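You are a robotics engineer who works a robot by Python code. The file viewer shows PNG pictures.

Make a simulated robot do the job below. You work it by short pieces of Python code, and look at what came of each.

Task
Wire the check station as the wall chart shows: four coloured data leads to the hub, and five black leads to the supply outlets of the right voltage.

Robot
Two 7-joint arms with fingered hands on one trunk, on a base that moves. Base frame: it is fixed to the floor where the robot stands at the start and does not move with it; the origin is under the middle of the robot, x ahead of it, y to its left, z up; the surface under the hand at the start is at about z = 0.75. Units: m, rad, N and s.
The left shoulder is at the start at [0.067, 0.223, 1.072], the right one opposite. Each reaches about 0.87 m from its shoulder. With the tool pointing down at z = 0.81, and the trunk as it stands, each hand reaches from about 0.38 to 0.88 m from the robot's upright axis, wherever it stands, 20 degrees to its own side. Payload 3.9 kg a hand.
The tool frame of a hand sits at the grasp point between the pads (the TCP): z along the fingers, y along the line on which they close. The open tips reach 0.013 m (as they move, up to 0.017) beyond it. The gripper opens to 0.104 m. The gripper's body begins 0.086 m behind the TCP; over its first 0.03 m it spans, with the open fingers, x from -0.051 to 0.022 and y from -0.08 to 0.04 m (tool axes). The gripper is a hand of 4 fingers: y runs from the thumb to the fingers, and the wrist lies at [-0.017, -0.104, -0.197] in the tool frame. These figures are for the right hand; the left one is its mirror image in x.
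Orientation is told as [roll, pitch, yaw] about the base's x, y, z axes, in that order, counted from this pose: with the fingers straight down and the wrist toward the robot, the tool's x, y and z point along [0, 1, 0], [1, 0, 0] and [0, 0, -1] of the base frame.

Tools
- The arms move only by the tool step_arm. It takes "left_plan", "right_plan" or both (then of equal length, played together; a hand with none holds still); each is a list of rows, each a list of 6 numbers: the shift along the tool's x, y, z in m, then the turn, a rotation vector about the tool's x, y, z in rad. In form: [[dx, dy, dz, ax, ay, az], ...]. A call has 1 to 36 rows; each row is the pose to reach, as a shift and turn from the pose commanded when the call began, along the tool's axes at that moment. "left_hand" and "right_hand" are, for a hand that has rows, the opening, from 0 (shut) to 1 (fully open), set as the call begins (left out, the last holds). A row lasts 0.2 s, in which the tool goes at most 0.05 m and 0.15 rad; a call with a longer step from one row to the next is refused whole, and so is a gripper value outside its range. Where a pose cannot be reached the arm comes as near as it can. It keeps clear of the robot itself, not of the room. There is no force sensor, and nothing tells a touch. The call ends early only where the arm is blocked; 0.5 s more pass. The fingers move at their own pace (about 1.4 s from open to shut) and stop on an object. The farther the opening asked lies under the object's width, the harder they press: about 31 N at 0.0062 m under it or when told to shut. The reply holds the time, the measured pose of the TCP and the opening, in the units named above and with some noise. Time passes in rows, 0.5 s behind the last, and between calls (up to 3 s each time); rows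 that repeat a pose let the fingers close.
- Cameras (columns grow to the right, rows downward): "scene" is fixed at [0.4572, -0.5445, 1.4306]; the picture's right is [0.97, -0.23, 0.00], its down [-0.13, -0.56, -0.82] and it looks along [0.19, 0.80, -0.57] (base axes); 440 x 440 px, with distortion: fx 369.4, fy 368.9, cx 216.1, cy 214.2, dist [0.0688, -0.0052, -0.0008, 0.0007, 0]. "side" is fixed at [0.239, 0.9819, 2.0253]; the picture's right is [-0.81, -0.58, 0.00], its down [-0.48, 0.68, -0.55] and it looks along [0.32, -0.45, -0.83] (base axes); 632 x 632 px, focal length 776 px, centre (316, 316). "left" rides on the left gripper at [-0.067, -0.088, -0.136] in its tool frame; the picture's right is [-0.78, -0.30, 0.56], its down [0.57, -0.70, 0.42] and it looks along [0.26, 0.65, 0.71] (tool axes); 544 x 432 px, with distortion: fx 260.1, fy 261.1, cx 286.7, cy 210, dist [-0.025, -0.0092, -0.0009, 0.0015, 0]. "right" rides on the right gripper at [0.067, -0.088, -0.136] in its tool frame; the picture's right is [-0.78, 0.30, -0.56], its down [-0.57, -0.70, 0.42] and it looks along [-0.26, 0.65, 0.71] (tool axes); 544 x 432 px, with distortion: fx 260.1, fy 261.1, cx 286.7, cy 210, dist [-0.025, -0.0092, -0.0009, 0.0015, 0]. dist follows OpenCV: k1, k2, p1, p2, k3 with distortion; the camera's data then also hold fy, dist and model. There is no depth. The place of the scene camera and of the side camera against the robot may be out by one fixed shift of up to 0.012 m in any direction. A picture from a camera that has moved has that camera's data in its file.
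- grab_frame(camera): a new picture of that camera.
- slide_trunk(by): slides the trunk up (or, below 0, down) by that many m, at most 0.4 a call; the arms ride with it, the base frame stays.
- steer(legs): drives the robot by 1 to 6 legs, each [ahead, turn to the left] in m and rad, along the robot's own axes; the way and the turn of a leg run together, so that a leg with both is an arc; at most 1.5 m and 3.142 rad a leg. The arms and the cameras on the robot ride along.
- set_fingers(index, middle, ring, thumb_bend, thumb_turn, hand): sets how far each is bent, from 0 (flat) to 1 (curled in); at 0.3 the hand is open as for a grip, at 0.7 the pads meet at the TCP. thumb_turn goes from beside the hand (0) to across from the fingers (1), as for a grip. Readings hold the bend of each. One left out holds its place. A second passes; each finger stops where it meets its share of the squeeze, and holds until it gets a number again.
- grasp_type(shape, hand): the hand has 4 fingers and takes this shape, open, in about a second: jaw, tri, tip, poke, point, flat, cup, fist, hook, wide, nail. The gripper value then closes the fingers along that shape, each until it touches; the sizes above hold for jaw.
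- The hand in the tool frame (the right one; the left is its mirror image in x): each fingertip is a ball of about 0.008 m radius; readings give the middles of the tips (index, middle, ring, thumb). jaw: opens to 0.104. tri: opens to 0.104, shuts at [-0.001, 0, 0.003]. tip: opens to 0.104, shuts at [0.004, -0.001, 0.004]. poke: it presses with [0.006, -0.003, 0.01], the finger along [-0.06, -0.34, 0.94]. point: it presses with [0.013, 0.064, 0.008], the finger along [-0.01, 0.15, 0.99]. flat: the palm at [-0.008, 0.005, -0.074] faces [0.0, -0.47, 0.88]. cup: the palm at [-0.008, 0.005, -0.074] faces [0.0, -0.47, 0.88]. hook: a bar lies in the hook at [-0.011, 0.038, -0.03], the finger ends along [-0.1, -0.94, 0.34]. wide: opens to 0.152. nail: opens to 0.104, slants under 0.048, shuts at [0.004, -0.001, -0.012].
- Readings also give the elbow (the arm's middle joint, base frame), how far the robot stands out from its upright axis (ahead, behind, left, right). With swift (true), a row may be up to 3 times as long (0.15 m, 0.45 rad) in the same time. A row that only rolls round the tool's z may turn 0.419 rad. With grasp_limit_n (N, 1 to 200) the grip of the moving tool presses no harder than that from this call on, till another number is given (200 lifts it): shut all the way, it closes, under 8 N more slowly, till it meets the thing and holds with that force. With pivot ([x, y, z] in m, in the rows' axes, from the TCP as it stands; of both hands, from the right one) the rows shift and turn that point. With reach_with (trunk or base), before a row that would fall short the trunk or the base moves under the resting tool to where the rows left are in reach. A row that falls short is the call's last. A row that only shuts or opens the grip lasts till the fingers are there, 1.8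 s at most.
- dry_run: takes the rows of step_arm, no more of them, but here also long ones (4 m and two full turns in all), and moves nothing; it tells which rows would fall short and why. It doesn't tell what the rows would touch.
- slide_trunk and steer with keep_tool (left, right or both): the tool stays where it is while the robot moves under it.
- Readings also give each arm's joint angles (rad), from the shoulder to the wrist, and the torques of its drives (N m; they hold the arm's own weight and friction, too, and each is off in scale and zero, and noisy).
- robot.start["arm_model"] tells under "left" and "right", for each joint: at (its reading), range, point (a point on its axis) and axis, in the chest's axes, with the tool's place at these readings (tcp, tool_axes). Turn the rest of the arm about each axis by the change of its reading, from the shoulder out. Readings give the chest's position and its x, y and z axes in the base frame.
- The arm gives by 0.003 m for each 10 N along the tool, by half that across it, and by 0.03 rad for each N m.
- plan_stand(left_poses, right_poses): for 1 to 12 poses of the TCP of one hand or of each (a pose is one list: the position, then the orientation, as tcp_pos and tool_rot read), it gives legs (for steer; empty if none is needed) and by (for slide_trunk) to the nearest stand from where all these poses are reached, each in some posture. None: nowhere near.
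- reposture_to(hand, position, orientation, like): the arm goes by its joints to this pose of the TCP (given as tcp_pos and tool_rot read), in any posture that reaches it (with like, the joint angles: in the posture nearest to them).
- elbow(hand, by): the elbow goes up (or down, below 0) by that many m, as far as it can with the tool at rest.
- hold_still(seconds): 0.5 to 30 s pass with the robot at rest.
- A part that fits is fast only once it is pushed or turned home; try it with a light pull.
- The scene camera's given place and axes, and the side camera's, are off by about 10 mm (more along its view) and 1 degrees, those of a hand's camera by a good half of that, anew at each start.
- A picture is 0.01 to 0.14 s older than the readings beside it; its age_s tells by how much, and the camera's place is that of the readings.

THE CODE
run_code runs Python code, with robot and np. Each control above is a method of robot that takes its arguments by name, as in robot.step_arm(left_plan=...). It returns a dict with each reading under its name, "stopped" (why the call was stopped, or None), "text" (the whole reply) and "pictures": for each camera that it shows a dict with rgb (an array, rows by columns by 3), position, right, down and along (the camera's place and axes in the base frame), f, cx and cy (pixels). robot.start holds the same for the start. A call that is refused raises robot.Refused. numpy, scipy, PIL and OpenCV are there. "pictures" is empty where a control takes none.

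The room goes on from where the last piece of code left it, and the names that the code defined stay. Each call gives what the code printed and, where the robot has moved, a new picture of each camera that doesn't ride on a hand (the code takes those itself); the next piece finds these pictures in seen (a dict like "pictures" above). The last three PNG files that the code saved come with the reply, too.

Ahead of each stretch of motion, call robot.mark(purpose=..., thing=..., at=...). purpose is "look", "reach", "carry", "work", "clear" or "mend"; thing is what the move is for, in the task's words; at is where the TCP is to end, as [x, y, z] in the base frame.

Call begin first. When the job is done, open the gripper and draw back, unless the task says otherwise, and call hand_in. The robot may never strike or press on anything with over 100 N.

Request:
begin()

```text
The code runs in /workdir/runs/start0.
clock: 0.0
left_tcp_pos: [0.3727, 0.4765, 1.0047]
left_tool_rot: [0.0, -0.001, 0.0]
left_width: 0.1037
left_shape: jaw
left_bend: [0.3, 0.3, 0.3, 0.3, 0.98]
left_fingertips: [[-0.0119, 0.0588, 0.0025], [0.011, 0.0599, 0.0042], [0.035, 0.06, -0.0003], [0.0002, -0.0607, 0.0021]]
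left_joint angles: [-0.124, 0.934, 0.909, 2.32, 1.283, -1.888, 0.197]
left_joint torques: [3.26, 14.55, 7.69, 2.59, -0.31, 0.57, 0.06]
left_elbow: [0.0569, 0.4683, 0.9196]
right_tcp_pos: [0.5015, 0.0644, 1.1138]
right_tool_rot: [0.0, 0.001, 0.0]
right_width: 0.1037
right_shape: jaw
right_bend: [0.3, 0.3, 0.3, 0.3, 0.98]
right_fingertips: [[0.0119, 0.0586, 0.0029], [-0.0105, 0.0605, 0.0044], [-0.035, 0.0592, -0.0003], [-0.0003, -0.0596, 0.0013]]
right_joint angles: [1.874, 0.724, -1.038, 1.55, -1.796, 1.719, -1.953]
right_joint torques: [15.36, 4.66, 8.52, -2.56, -0.06, -0.26, 0.11]
right_elbow: [0.3467, -0.281, 1.2178]
trunk travel left (down, up): [-0.525, 0.415]
robot x, y, heading: [0.0006, -0.0007, 0.001]
stands out: [0.578, 0.235, 0.54, 0.347]
chest position: [0.0, 0.0012, 1.0714]
chest axes: [[1.0, 0.0, -0.0001], [0.0, 1.0, -0.0002], [0.0001, 0.0002, 1.0]]
at 0 s; pictures: scene, side
```

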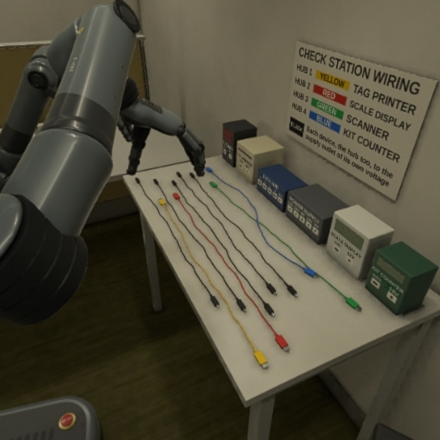

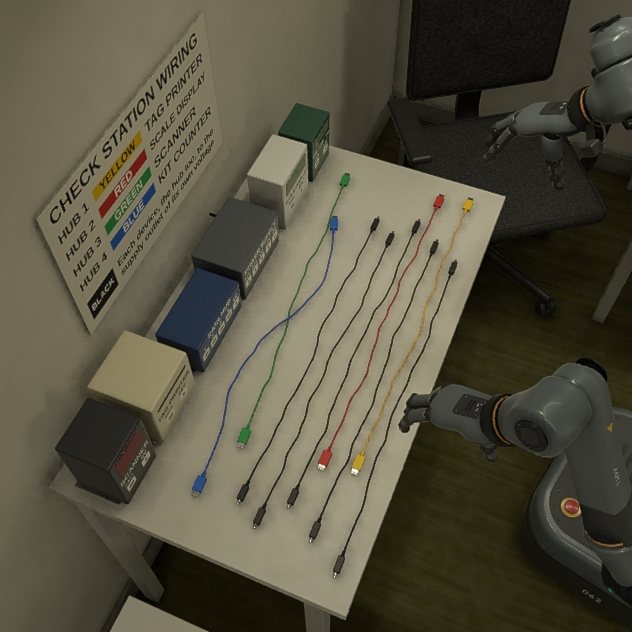

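```python
import cv2, numpy as np, json
from PIL import Image
print(robot.start.keys())
print(robot.start['text'] if 'text' in robot.start else '')
print(robot.start['arm_model'])
pics={}
for c in ['scene','side','left','right']:
    r=robot.grab_frame(camera=c)
    p=r['pictures'][c]
    pics[c]=p
    print(c,{k:v for k,v in p.items() if k!='rgb'})
def save(name,img,s=1,box=None):
    if box is not None:
        x0,y0,x1,y1=box; img=img[y0:y1,x0:x1]
    im=cv2.resize(np.ascontiguousarray(img),None,fx=s,fy=s,interpolation=cv2.INTER_CUBIC)
    Image.fromarray(im).save(name)
save('a.png',pics['scene']['rgb'],4,(180,90,440,330))
save('b.png',pics['left']['rgb'],2)
save('c.png',pics['right']['rgb'],2)
```

```text
dict_keys(['stopped', 'text', 'clock', 'left_tcp_pos', 'left_tool_rot', 'left_width', 'left_shape', 'left_bend', 'left_fingertips', 'left_joint angles', 'left_joint torques', 'left_elbow', 'right_tcp_pos', 'right_tool_rot', 'right_width', 'right_shape', 'right_bend', 'right_fingertips', 'right_joint angles', 'right_joint torques', 'right_elbow', 'trunk travel left (down, up)', 'robot x, y, heading', 'stands out', 'chest position', 'chest axes', 'pictures', 'arm_model'])
clock: 0.0
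left_tcp_pos: [0.3727, 0.4765, 1.0047]
left_tool_rot: [0.0, -0.001, 0.0]
left_width: 0.1037
left_shape: jaw
left_bend: [0.3, 0.3, 0.3, 0.3, 0.98]
left_fingertips: [[-0.0119, 0.0588, 0.0025], [0.011, 0.0599, 0.0042], [0.035, 0.06, -0.0003], [0.0002, -0.0607, 0.0021]]
left_joint angles: [-0.124, 0.934, 0.909, 2.32, 1.283, -1.888, 0.197]
left_joint torques: [3.26, 14.55, 7.69, 2.59, -0.31, 0.57, 0.06]
left_elbow: [0.0569, 0.4683, 0.9196]
right_tcp_pos: [0.5015, 0.0644, 1.1138]
right_tool_rot: [0.0, 0.001, 0.0]
right_width: 0.1037
right_shape: jaw
right_bend: [0.3, 0.3, 0.3, 0.3, 0.98]
right_fingertips: [[0.0119, 0.0586, 0.0029], [-0.0105, 0.0605, 0.0044], [-0.035, 0.0592, -0.0003], [-0.0003, -0.0596, 0.0013]]
right_joint angles: [1.874, 0.724, -1.038, 1.55, -1.796, 1.719, -1.953]
right_joint torques: [15.36, 4.66, 8.52, -2.56, -0.06, -0.26, 0.11]
right_elbow: [0.3467, -0.281, 1.2178]
trunk travel left (down, up): [-0.525, 0.415]
robot x, y, heading: [0.0006, -0.0007, 0.001]
stands out: [0.578, 0.235, 0.54, 0.347]
chest position: [0.0, 0.0012, 1.0714]
chest axes: [[1.0, 0.0, -0.0001], [0.0, 1.0, -0.0002], [0.0001, 0.0002, 1.0]]
{'left': {'at': [-0.12339, 0.93462, 0.90984, 2.31989, 1.28317, -1.88862, 0.19705], 'range': [[-1.15192, 2.96706], [-0.40143, 2.56563], [-2.56563, 2.56563], [0.03491, 2.51327], [-2.86234, 2.86234], [-2.00713, 2.00713], [-3.00197, 3.00197]], 'point': [[0.0698, 0.1534, 0.0001], [0.0673, 0.2228, 0.0003], [0.0587, 0.2925, -0.0508], [0.0585, 0.4696, -0.1532], [0.1305, 0.4768, -0.0663], [0.269, 0.4941, 0.1288], [0.3021, 0.4941, 0.0849]], 'axis': [[0.0, -0.9553, -0.2957], [0.9924, 0.0364, -0.1175], [0.0991, -0.8026, 0.5882], [0.7386, -0.3368, -0.5839], [-0.5558, 0.186, -0.8103], [-0.1563, -0.9806, -0.1179], [-0.6019, -0.0001, 0.7986]], 'slides': [False, False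, False, False, False, False, False], 'tcp': [0.3734, 0.4773, -0.0678], 'tool_axes': [[0.0, 1.0, 0.0001], [1.0, 0.0, 0.0001], [0.0001, 0.0001, -1.0]]}, 'right': {'at': [1.87448, 0.72501, -1.03847, 1.55038, -1.79612, 1.71932, -1.95233], 'range': [[-1.15192, 2.96706], [-0.40143, 2.56563], [-2.56563, 2.56563], [0.03491, 2.51327], [-2.86234, 2.86234], [-2.00713, 2.00713], [-3.00197, 3.00197]], 'point': [[0.0698, -0.1537, 0.0001], [0.0894, -0.2153, 0.0255], [0.1649, -0.2425, 0.0587], [0.3464, -0.2785, 0.146], [0.3945, -0.1883, 0.1942], [0.3964, 0.0474, 0.2387], [0.4295, 0.0474, 0.1947]], 'axis': [[0.0, -0.9554, 0.2954], [0.2991, -0.2819, -0.9116], [0.8693, -0.3135, 0.3822], [-0.4575, -0.2173, 0.8623], [0.2049, 0.9178, 0.3401], [-0.7412, 0.3725, -0.5585], [0.6019, 0.0003, -0.7986]], 'slides': [False, False, False, False, False, False, False], 'tcp': [0.5009, 0.0643, 0.0421], 'tool_axes': [[-0.0001, 1.0, 0.0003], [1.0, 0.0001, 0.0001], [0.0001, 0.0003, -1.0]]}}
scene {'position': array([ 0.4572, -0.5445,  1.4306]), 'right': array([ 0.9721, -0.2345,  0.    ]), 'down': array([-0.1347, -0.5583, -0.8187]), 'along': array([ 0.192 ,  0.7958, -0.5743]), 'f': 369.4, 'cx': 216.1, 'cy': 214.2, 'fy': 368.9, 'dist': array([ 0.0688, -0.0052, -0.0008,  0.0007,  0.    ]), 'model': 'radial', 'age_s': 0.034}
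side {'position': array([0.239 , 0.9819, 2.0253]), 'right': array([-0.8144, -0.5802,  0.    ]), 'down': array([-0.4834,  0.6785, -0.5531]), 'along': array([ 0.3209, -0.4505, -0.8331]), 'f': 776.0, 'cx': 316.0, 'cy': 316.0, 'age_s': 0.047}
left {'position': array([0.2842, 0.4104, 1.1416]), 'right': array([-0.2968, -0.7764, -0.5561]), 'down': array([-0.7007,  0.5727, -0.4256]), 'along': array([ 0.6489,  0.2633, -0.7139]), 'f': 260.1, 'cx': 286.7, 'cy': 210.0, 'fy': 261.1, 'dist': array([-0.025 , -0.0092, -0.0009,  0.0015,  0.    ]), 'model': 'radial', 'age_s': 0.031}
right {'position': array([0.4116, 0.1323, 1.2506]), 'right': array([ 0.2965, -0.7767,  0.5557]), 'down': array([-0.7019, -0.5718, -0.4246]), 'along': array([ 0.6476, -0.2643, -0.7147]), 'f': 260.1, 'cx': 286.7, 'cy': 210.0, 'fy': 261.1, 'dist': array([-0.025 , -0.0092, -0.0009,  0.0015,  0.    ]), 'model': 'radial', 'age_s': 0.022}
at 0 s; pictures: a.png, b.png, c.png
```

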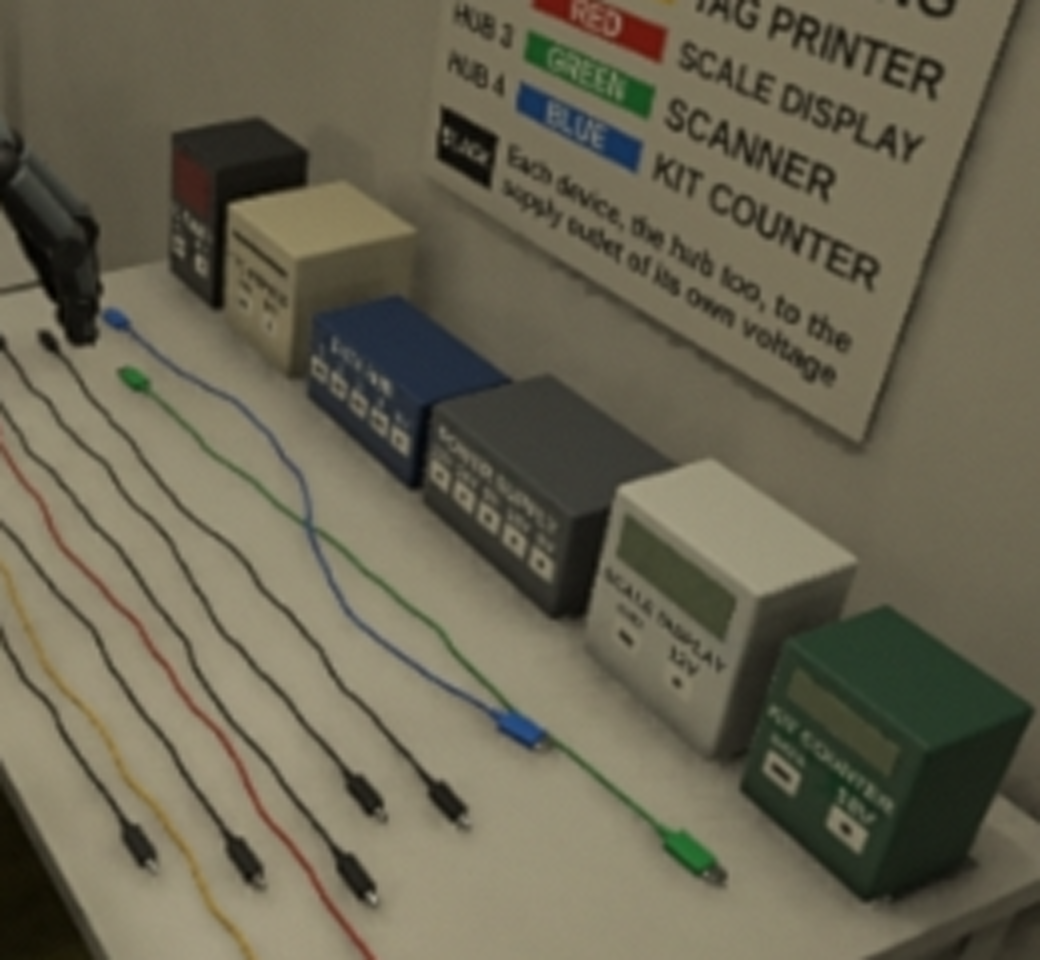

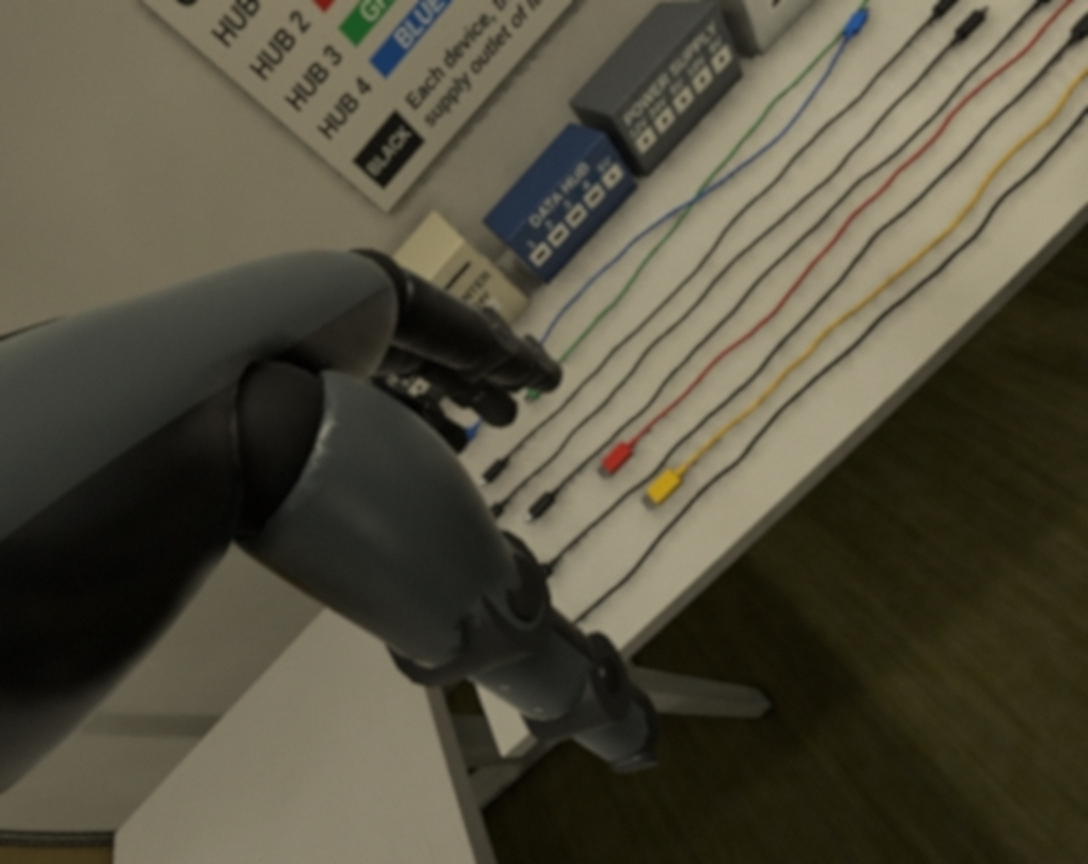

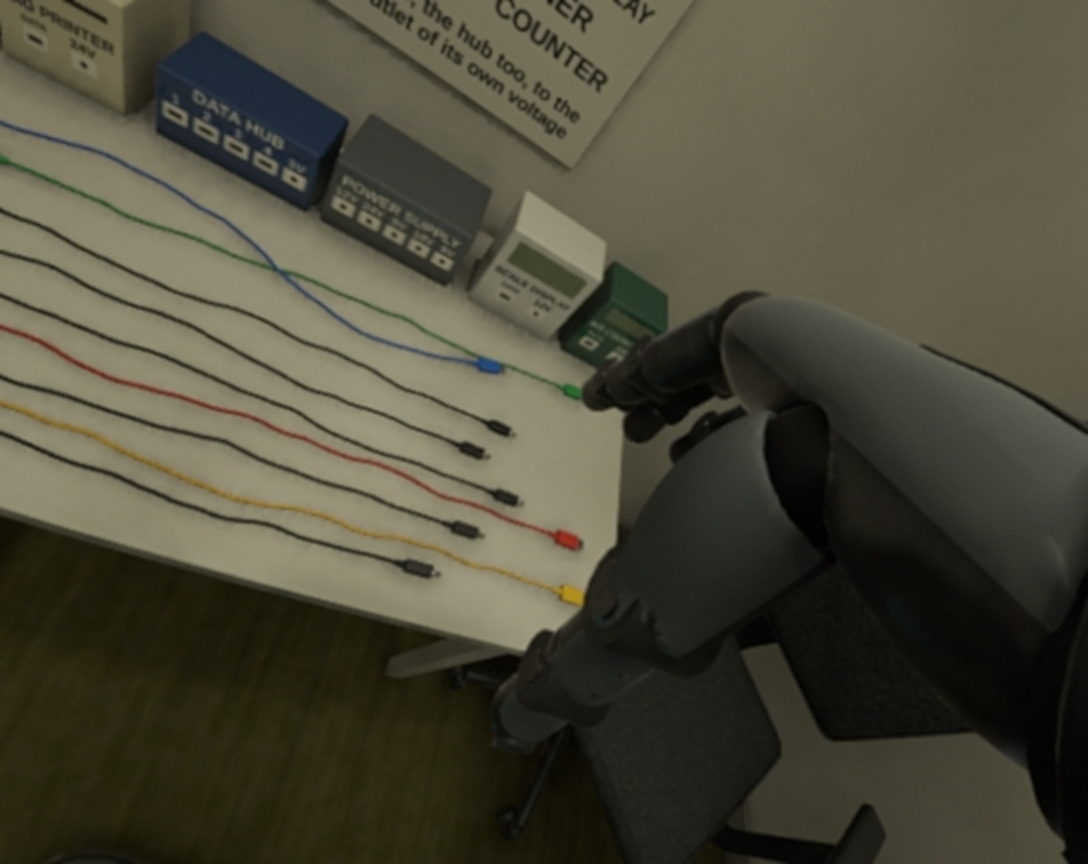

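```python
def grab(c,n=1):
    acc=None
    for i in range(n):
        p=robot.grab_frame(camera=c)['pictures'][c]
        acc=p['rgb'].astype(np.float32) if acc is None else acc+p['rgb']
    p=dict(p); p['rgb']=np.clip(acc/n+0.5,0,255).astype(np.uint8); p['flt']=acc/n
    return p
def camR(p): return np.array([p['right'],p['down'],p['along']],float)  # rows
def Kmat(p): return np.array([[p['f'],0,p['cx']],[0,p.get('fy',p['f']),p['cy']],[0,0,1.]])
def distv(p): return np.array(p.get('dist',np.zeros(5)),float)
def proj(p,X):
    X=np.atleast_2d(np.array(X,float))
    Xc=(X-p['position'])@camR(p).T
    uv,_=cv2.projectPoints(Xc.reshape(-1,1,3),np.zeros(3),np.zeros(3),Kmat(p),distv(p))
    return uv.reshape(-1,2)
def ray(p,uv):
    uv=np.atleast_2d(np.array(uv,float))
    n=cv2.undistortPointsIter(uv.reshape(-1,1,2),Kmat(p),distv(p),None,None,(3,50,1e-10)).reshape(-1,2)
    d=np.c_[n,np.ones(len(n))]@camR(p)
    return d/np.linalg.norm(d,axis=1,keepdims=True)
def onz(p,uv,z):
    d=ray(p,uv); t=(z-p['position'][2])/d[:,2]
    return p['position']+d*t[:,None]
def tri(obs):
    A=np.zeros((3,3));b=np.zeros(3)
    for p,uv in obs:
        d=ray(p,uv)[0]; M=np.eye(3)-np.outer(d,d); A+=M; b+=M@p['position']
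    X=np.linalg.solve(A,b)
    return X,[np.round(proj(p,X)[0]-uv,1) for p,uv in obs]
def enh(img,g=1.0):
    a=img.astype(np.float32); lo,hi=np.percentile(a,0.5),np.percentile(a,99.8)
    return (np.clip((a-lo)/(hi-lo),0,1)**g*255).astype(np.uint8)
def crop(p,box,s,grid=10,g=1.0):
    x0,y0,x1,y1=box
    src=p['flt'] if 'flt' in p else p['rgb'].astype(np.float32)
    im=cv2.resize(np.ascontiguousarray(src[y0:y1,x0:x1]),None,fx=s,fy=s,interpolation=cv2.INTER_CUBIC)
    im=enh(im,g).copy()
    if grid:
        for x in range((x0+grid-1)//grid*grid,x1,grid):
            X=int((x-x0+0.5)*s); cv2.line(im,(X,0),(X,8),(255,255,0),1); cv2.putText(im,str(x),(X-12,20),0,0.38,(255,255,0),1)
        for y in range((y0+grid-1)//grid*grid,y1,grid):
            Y=int((y-y0+0.5)*s); cv2.line(im,(0,Y),(8,Y),(255,255,0),1); cv2.putText(im,str(y),(10,Y+4),0,0.38,(255,255,0),1)
    return im
def sv(name,im): Image.fromarray(im).save(name)
P0={c:grab(c,8) for c in ['scene','side','left','right']}
sv('a.png',crop(P0['right'],(0,0,330,200),4,20))
sv('b.png',crop(P0['side'],(40,300,260,520),5,20))
sv('c.png',crop(P0['side'],(170,90,370,320),5,20))
```

```text
at 0 s; pictures: a.png, b.png, c.png
```

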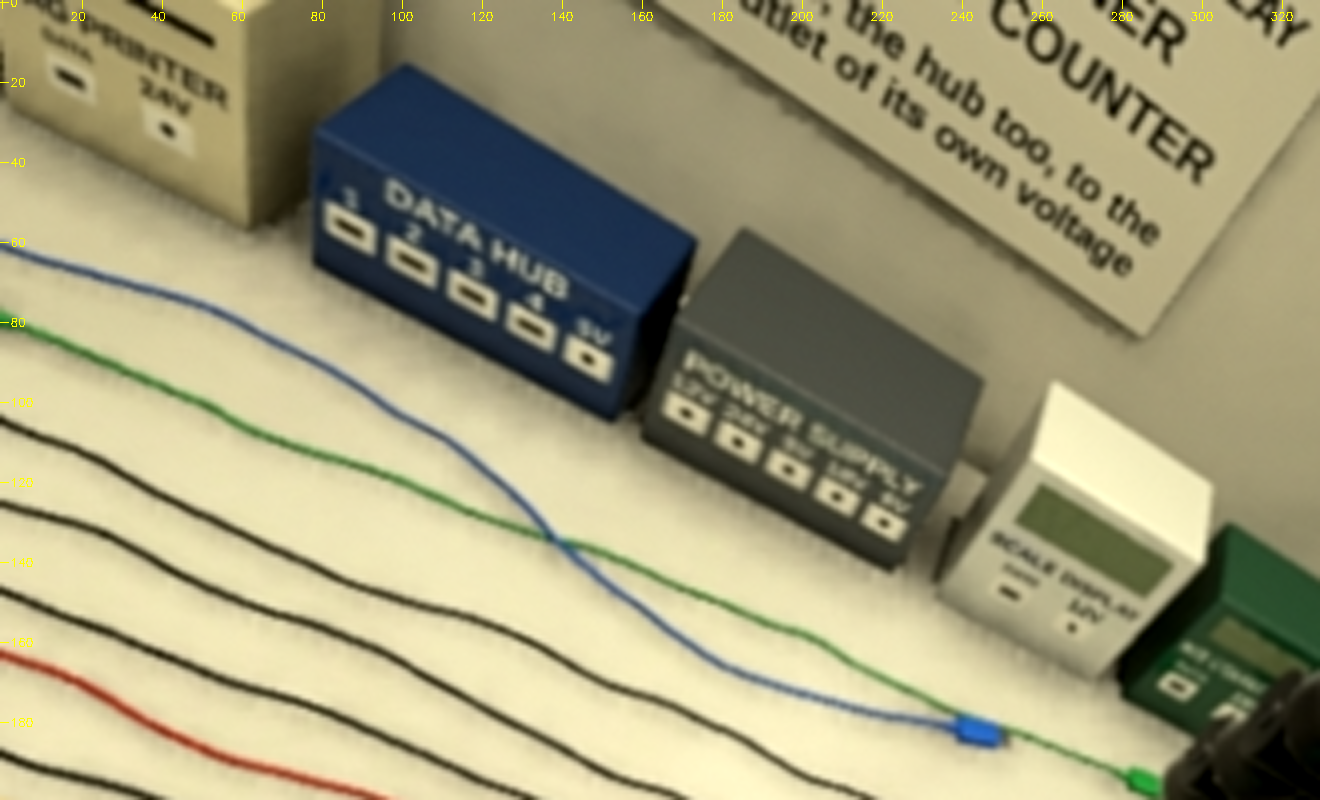

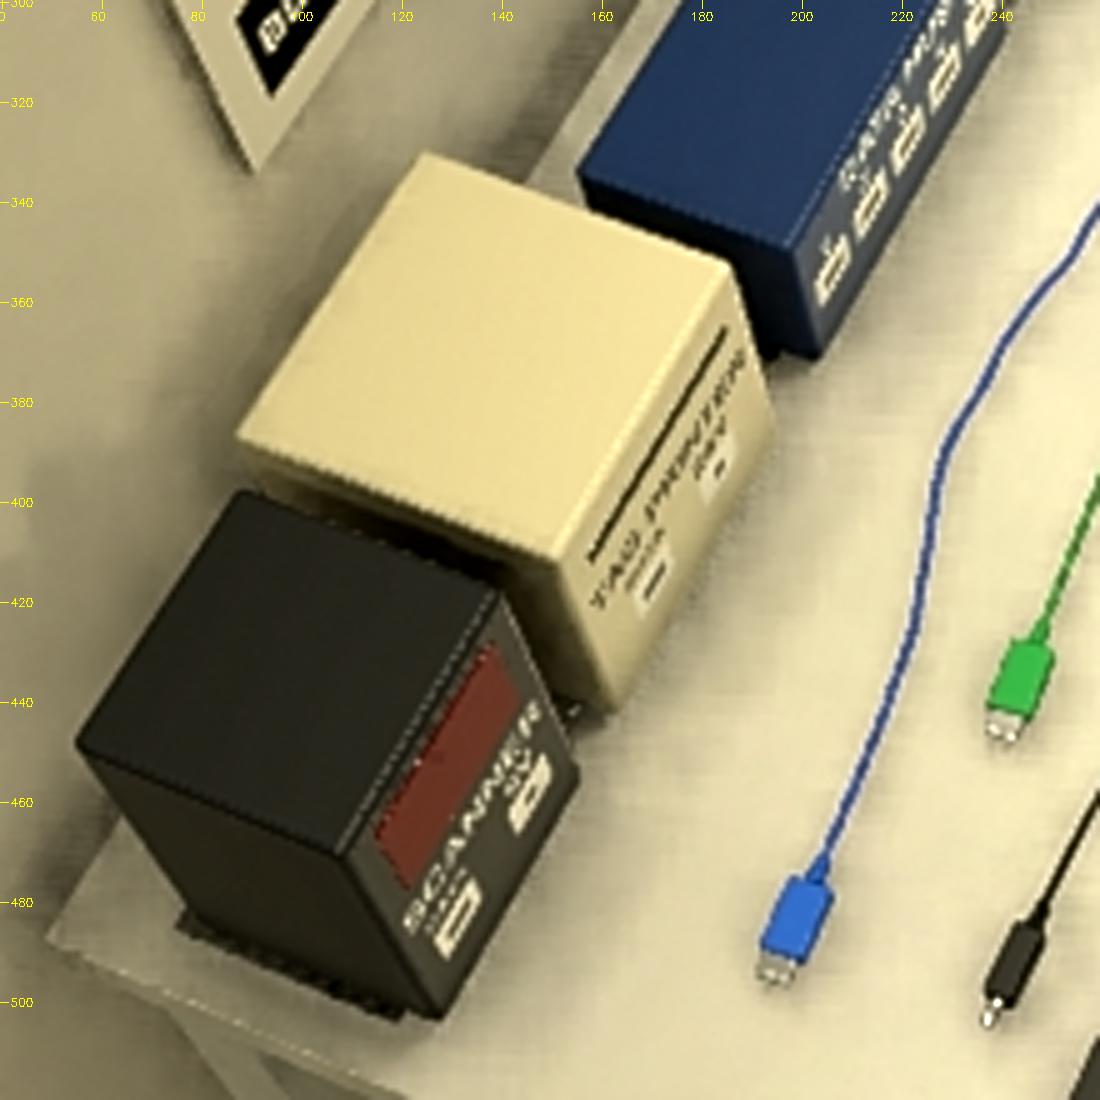

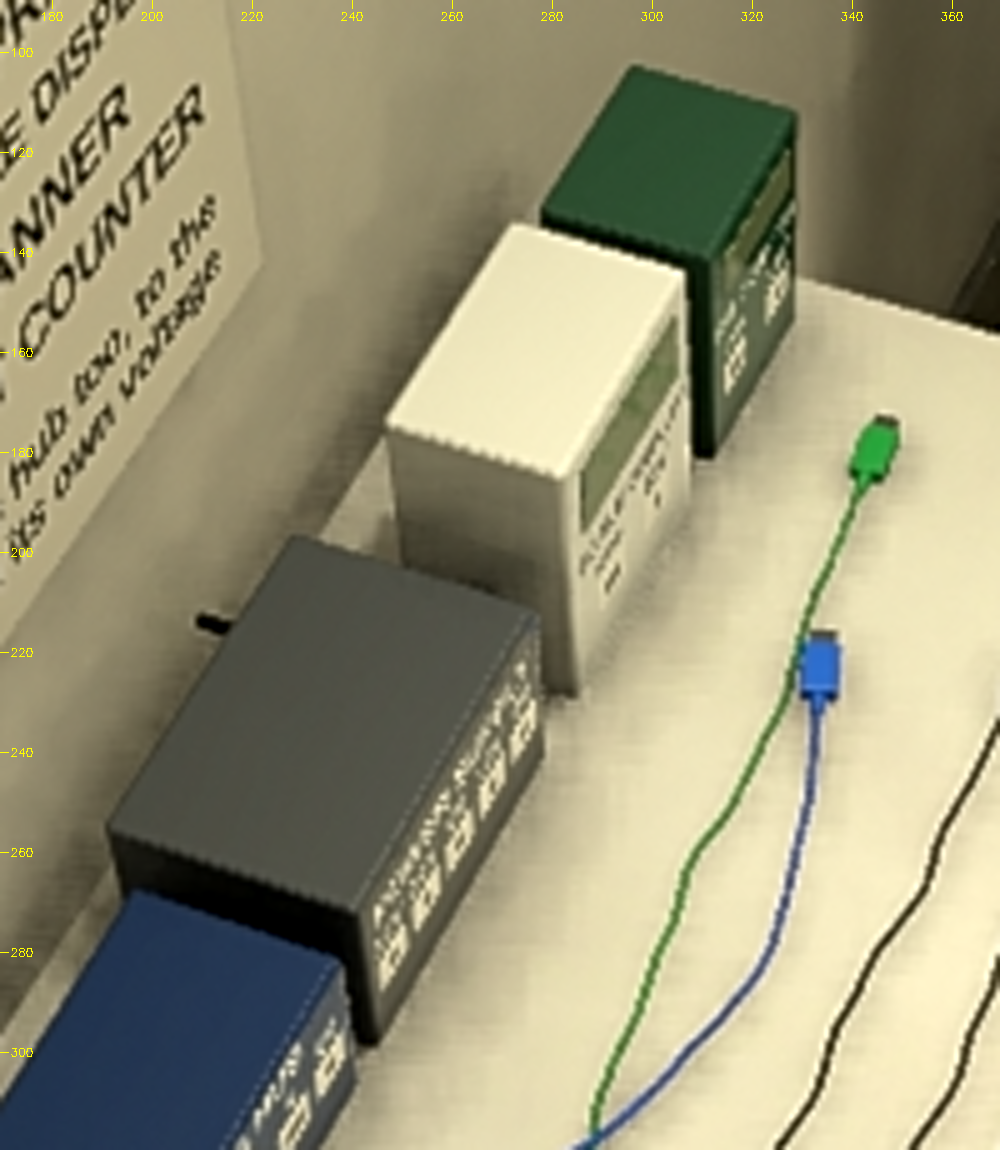

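```python
sv('a.png',crop(P0['side'],(180,410,380,590),6,10))
sv('b.png',crop(P0['side'],(320,160,510,290),6,10))
sv('c.png',crop(P0['scene'],(190,220,440,410),5,10))
```

```text
at 0 s; pictures: a.png, b.png, c.png
```

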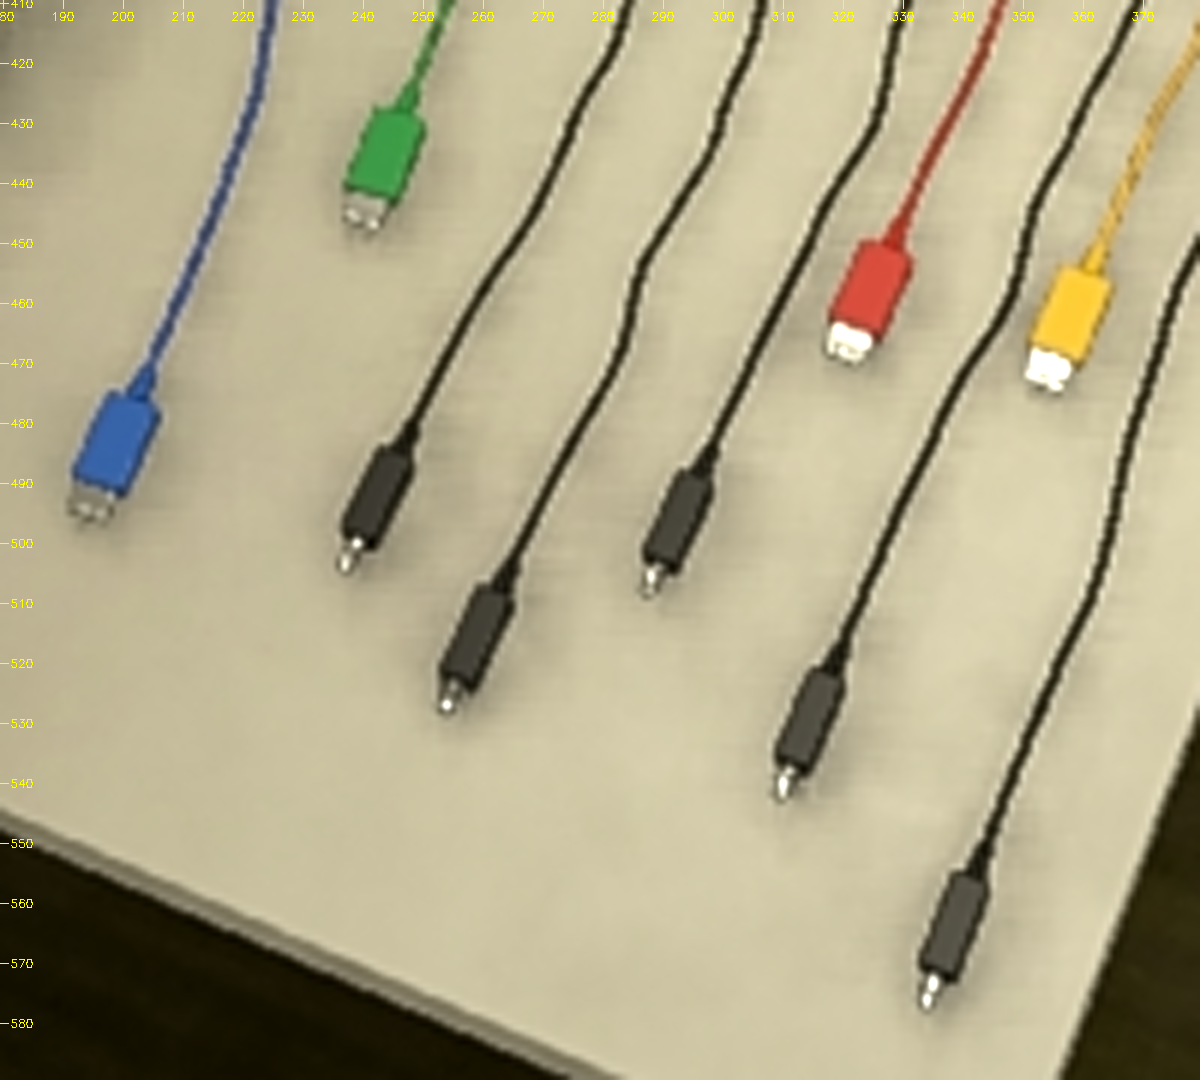

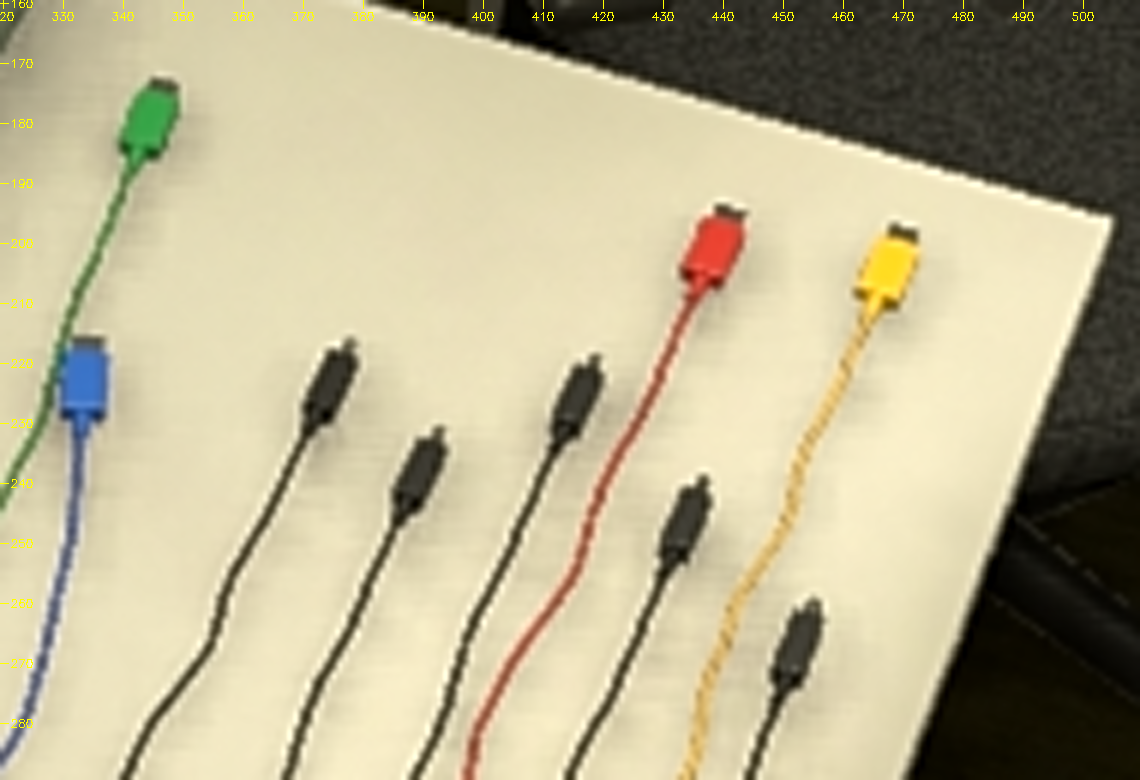

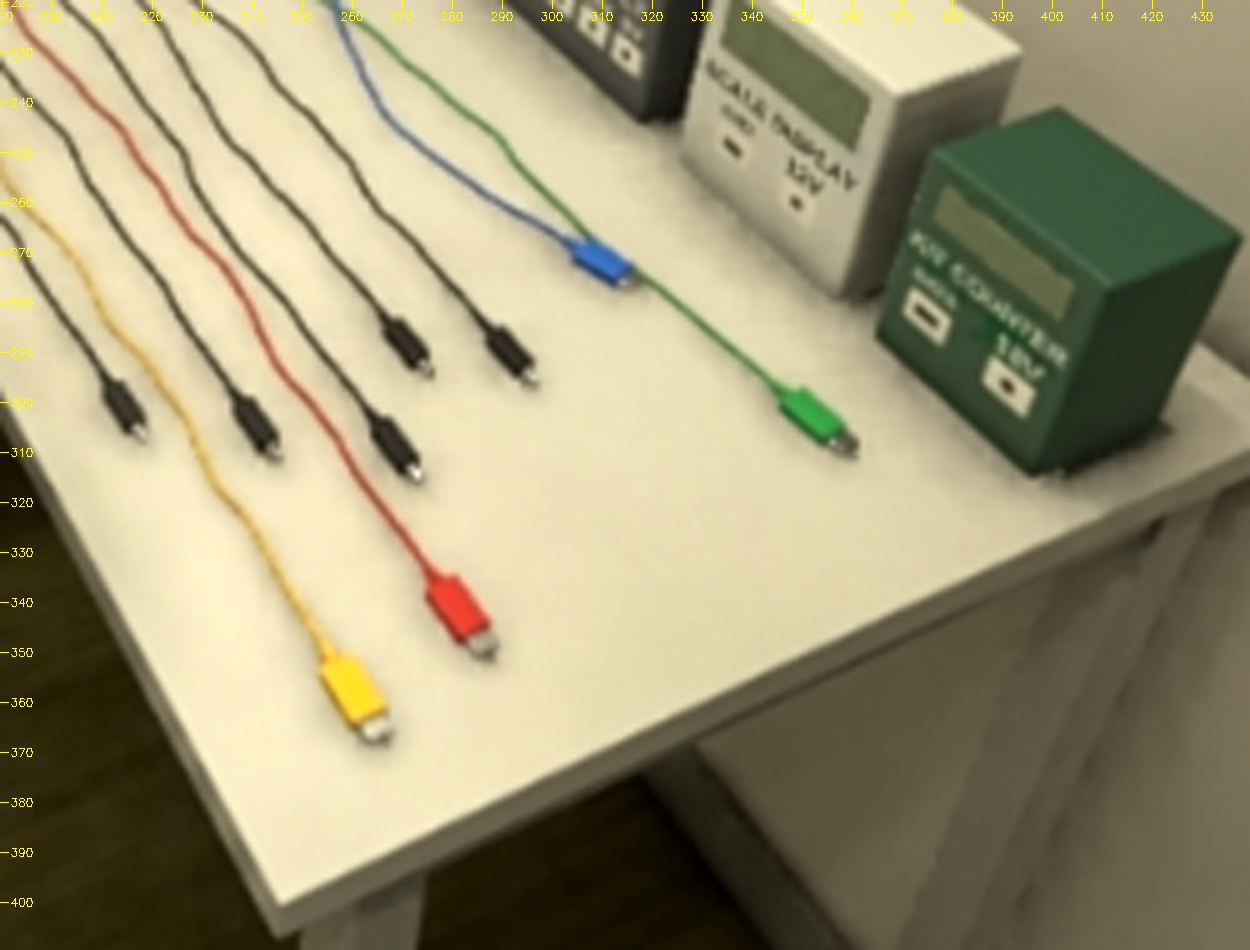

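```python
sv('a.png',crop(P0['left'],(225,170,375,320),7,10))
sv('b.png',crop(P0['left'],(230,0,400,150),7,10))
sv('c.png',crop(P0['right'],(190,160,330,320),7,10))
```

```text
at 0 s; pictures: a.png, b.png, c.png
```

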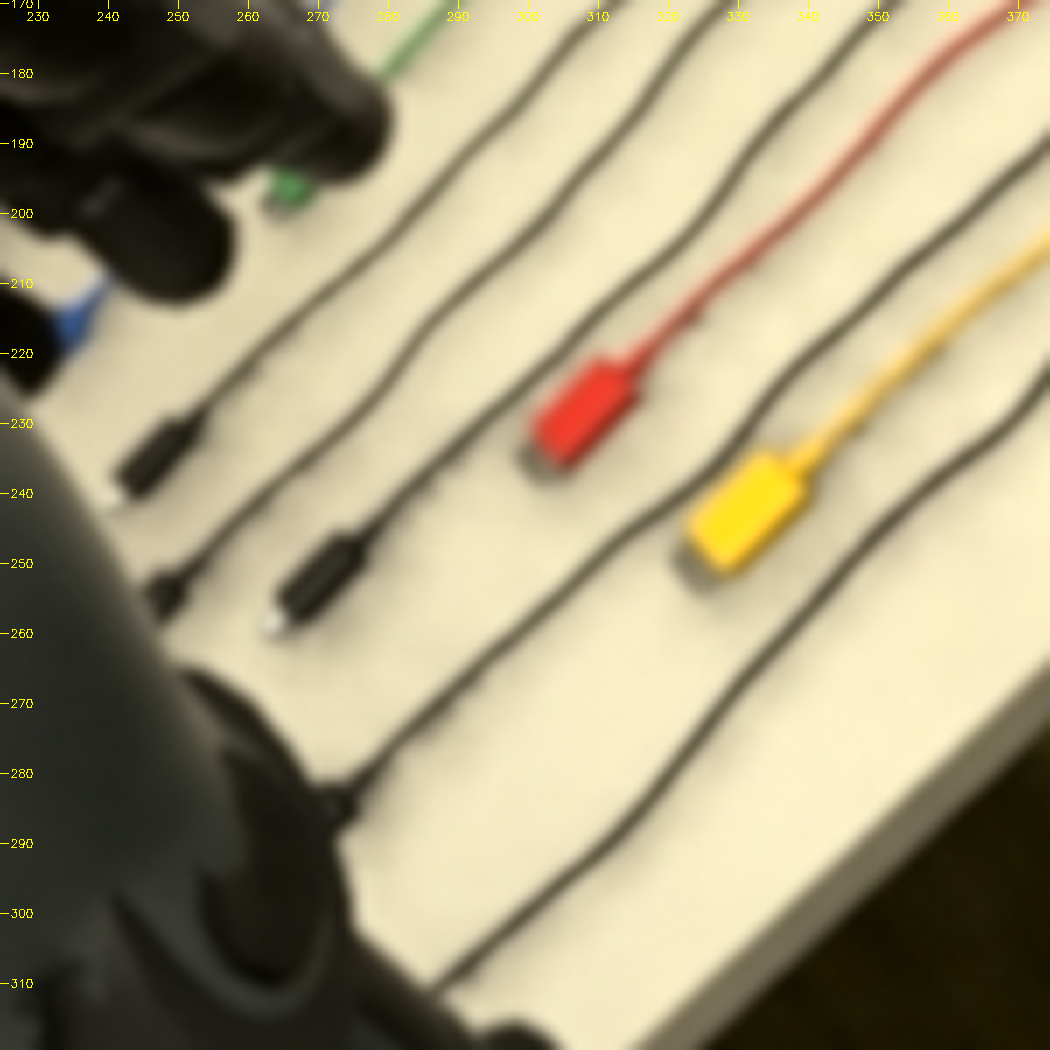

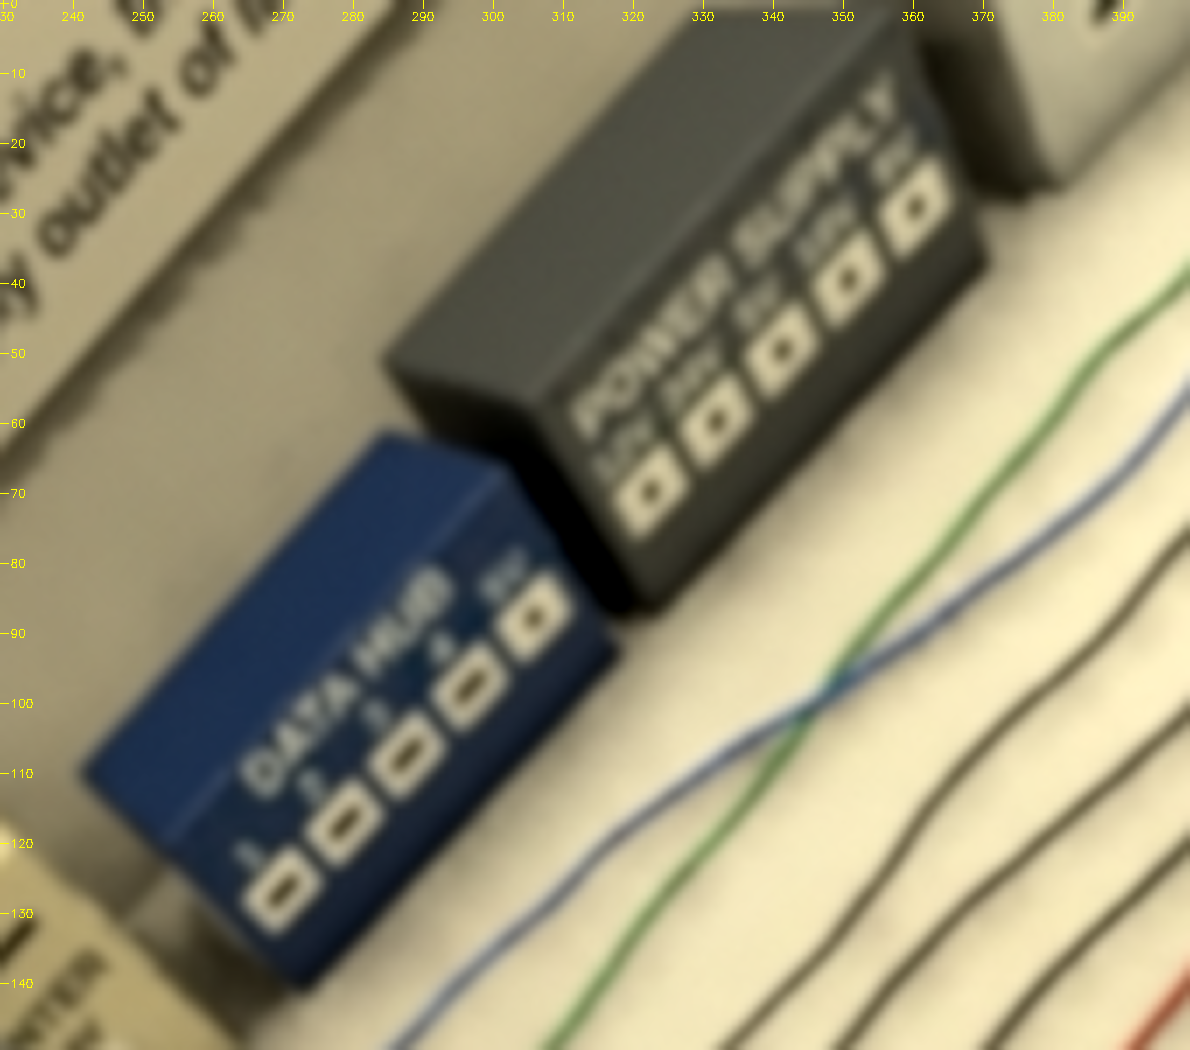

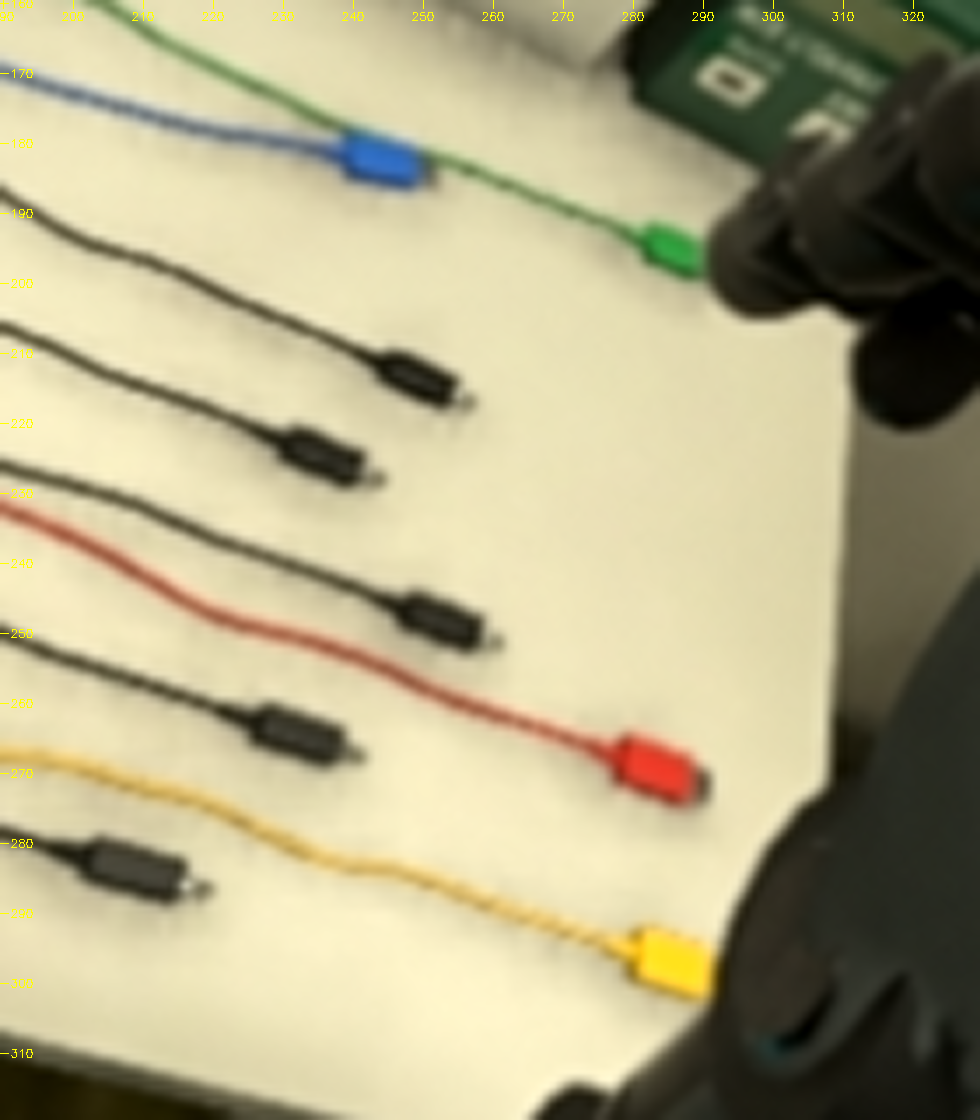

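```python
from scipy.optimize import least_squares
from scipy.spatial.transform import Rotation as Rot
def c2p(X,Y,x0,y0,s): return (x0+X/s-0.5+0.5/s,y0+Y/s-0.5+0.5/s)
OB={}
def add(c,name,uv): OB.setdefault(name,{})[c]=np.array(uv,float)
for n,(X,Y) in dict(prD=(68,77),prP=(168,129),h1=(350,226),h2=(412,260),h3=(473,294),h4=(531,326),hP=(588,357),p1=(687,412),p2=(738,441),p3=(789,469),p4=(836,496),p5=(883,522),sdD=(1009,592),sdP=(1072,628),kcD=(1178,686)).items(): add('right',n,c2p(X,Y,0,0,4))
for n,(X,Y) in dict(h1=(282,892),h2=(344,823),h3=(407,754),h4=(470,686),hP=(533,618),p1=(651,491),p2=(716,420),p3=(782,350),p4=(848,279),p5=(915,208)).items(): add('left',n,c2p(X,Y,230,0,7))
for n,(X,Y) in dict(scD=(459,918),scP=(530,793),prD=(654,581),prP=(720,469),h1=(833,271),h2=(871,205),h3=(908,141),h4=(945,77)).items(): add('side',n,c2p(X,Y,40,300,5))
for n,(X,Y) in dict(hP=(331,1061),p1=(392,964),p2=(426,900),p3=(459,838),p4=(492,777),p5=(524,716),sdD=(612,578),sdP=(657,499),kcD=(735,362),kcP=(777,293)).items(): add('side',n,c2p(X,Y,170,90,5))
for n,(X,Y) in dict(sdD=(733,148),sdP=(796,202),kcD=(927,315),kcP=(1008,385),p5=(626,54),Yr=(353,688),Rr=(457,608),Gr=(812,417),Br=(600,261),K1r=(510,351),K2r=(406,343),K3r=(394,445),K4r=(255,425),K5r=(123,406),Tnr=(279,906)).items(): add('scene',n,c2p(X,Y,190,220,5))
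for n,(X,Y) in dict(h1=(319,367),h2=(339,385),h3=(359,402),h4=(380,420),hP=(401,439),p1=(441,474),p2=(465,495),p3=(489,517),p4=(515,540),prD=(245,304),prP=(270,325),scD=(181,245),scP=(202,265),Bl=(117,320),Gl=(133,378)).items(): add('scene',n,c2p(X,Y,180,90,4))
for n,(X,Y) in dict(Bl=(116,444),Gl=(385,155),Rl=(870,288),Yl=(1071,313),K1l=(378,496),K2l=(478,637),K3l=(679,520),K4l=(810,720),K5l=(954,926)).items(): add('side',n,c2p(X,Y,180,410,6))
for n,(X,Y) in dict(Gr=(149,122),Br=(84,383),Rr=(713,252),Yr=(887,272),K1r=(330,388),K2r=(420,477),K3r=(577,404),K4r=(685,526),K5r=(797,649),Tnr=(1114,218)).items(): add('side',n,c2p(X,Y,320,160,6))
for n,(X,Y) in dict(Rl=(584,412),Yl=(747,512),K1l=(155,460),K3l=(321,580)).items(): add('left',n,c2p(X,Y,225,170,7))
for n,(X,Y) in dict(Br=(385,160),Rr=(657,769),K1r=(417,379),K2r=(323,457),K3r=(442,622),K4r=(300,736),K5r=(133,871)).items(): add('right',n,c2p(X,Y,190,160,7))
names=[n for n in OB if len(OB[n])>=2]
cams=['scene','side','left','right']
def adj(p,v):
    q=dict(p); R=Rot.from_rotvec(v[3:6]).as_matrix()
    q['position']=p['position']+v[:3]
    for k in ['right','down','along']: q[k]=R@p[k]
    return q
X0=np.array([tri([(P0[c],uv) for c,uv in OB[n].items()])[0] for n in names])
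sig={'scene':(0.012,0.017),'side':(0.012,0.017),'left':(0.005,0.009),'right':(0.005,0.009)}
def res(x):
    r=[];Q={}
    for i,c in enumerate(cams):
        v=x[6*i:6*i+6];Q[c]=adj(P0[c],v); r+=list(v[:3]/sig[c][0])+list(v[3:]/sig[c][1])
    X=x[24:].reshape(-1,3)
    for j,n in enumerate(names):
        for c,uv in OB[n].items(): r+=list((proj(Q[c],X[j])[0]-uv)/0.4)
    return np.array(r)
s=least_squares(res,np.r_[np.zeros(24),X0.ravel()],loss='soft_l1')
print(np.round(s.x[:24].reshape(4,6),4), np.sqrt(np.mean(s.fun[24:]**2))*0.4)
Q0={c:adj(P0[c],s.x[6*i:6*i+6]) for i,c in enumerate(cams)}
W={n:s.x[24:].reshape(-1,3)[j] for j,n in enumerate(names)}
for n in names: print(n,np.round(W[n],4),len(OB[n]))
for n in OB:
    if n not in names: print(n,np.round(onz(Q0['side'],OB[n]['side'],W['K1r'][2])[0],4))
```

```text
[[-0.0005 -0.0056  0.0062 -0.0043 -0.0023  0.0185]
 [ 0.0123 -0.0099 -0.0009  0.0036 -0.0005  0.0047]
 [ 0.0032  0.0022 -0.0059 -0.002   0.0061  0.0081]
 [-0.0072  0.0002  0.0038  0.0039 -0.0064 -0.0042]] 0.2676545929634255
prD [0.8147 0.6323 0.7901] 3
prP [0.8255 0.585  0.7901] 3
h1 [0.8451 0.4988 0.7914] 4
h2 [0.8524 0.4685 0.7912] 4
h3 [0.8595 0.4381 0.791 ] 4
h4 [0.8663 0.408  0.7913] 4
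hP [0.8733 0.3776 0.7918] 4
p1 [0.886  0.3236 0.791 ] 4
p2 [0.8928 0.2934 0.7912] 4
p3 [0.8999 0.2628 0.7916] 4
p4 [0.9067 0.2326 0.7917] 4
p5 [0.913  0.2027 0.7921] 4
sdD [0.9331 0.1161 0.7914] 3
sdP [0.9435 0.0695 0.792 ] 3
kcD [ 0.9635 -0.0152  0.7922] 3
scD [0.7851 0.7634 0.7896] 2
scP [0.796  0.7165 0.7897] 2
kcP [ 0.9742 -0.0613  0.7914] 2
Yr [ 0.6444 -0.1277  0.7588] 2
Rr [ 0.7002 -0.1003  0.7581] 3
Gr [ 0.9018 -0.0347  0.7571] 2
Br [0.849  0.0821 0.7579] 3
K1r [0.778  0.033  0.7572] 3
K2r [0.7301 0.0484 0.7575] 3
K3r [ 0.7029 -0.0113  0.7577] 3
K4r [0.6434 0.0137 0.7579] 3
K5r [0.5846 0.0381 0.7582] 3
Tnr [ 0.5914 -0.2033  0.7533] 2
Bl [0.7057 0.6901 0.7535] 2
Gl [0.6983 0.5757 0.7563] 2
Rl [0.5564 0.5276 0.7602] 2
Yl [0.5043 0.5007 0.7622] 2
K1l [0.6335 0.6598 0.7587] 2
K3l [0.5596 0.6161 0.7603] 2
K2l [0.5857 0.6751 0.7572]
K4l [0.4968 0.6401 0.7572]
K5l [0.4324 0.6631 0.7572]
at 0 s; pictures: none, as the robot has not moved
```

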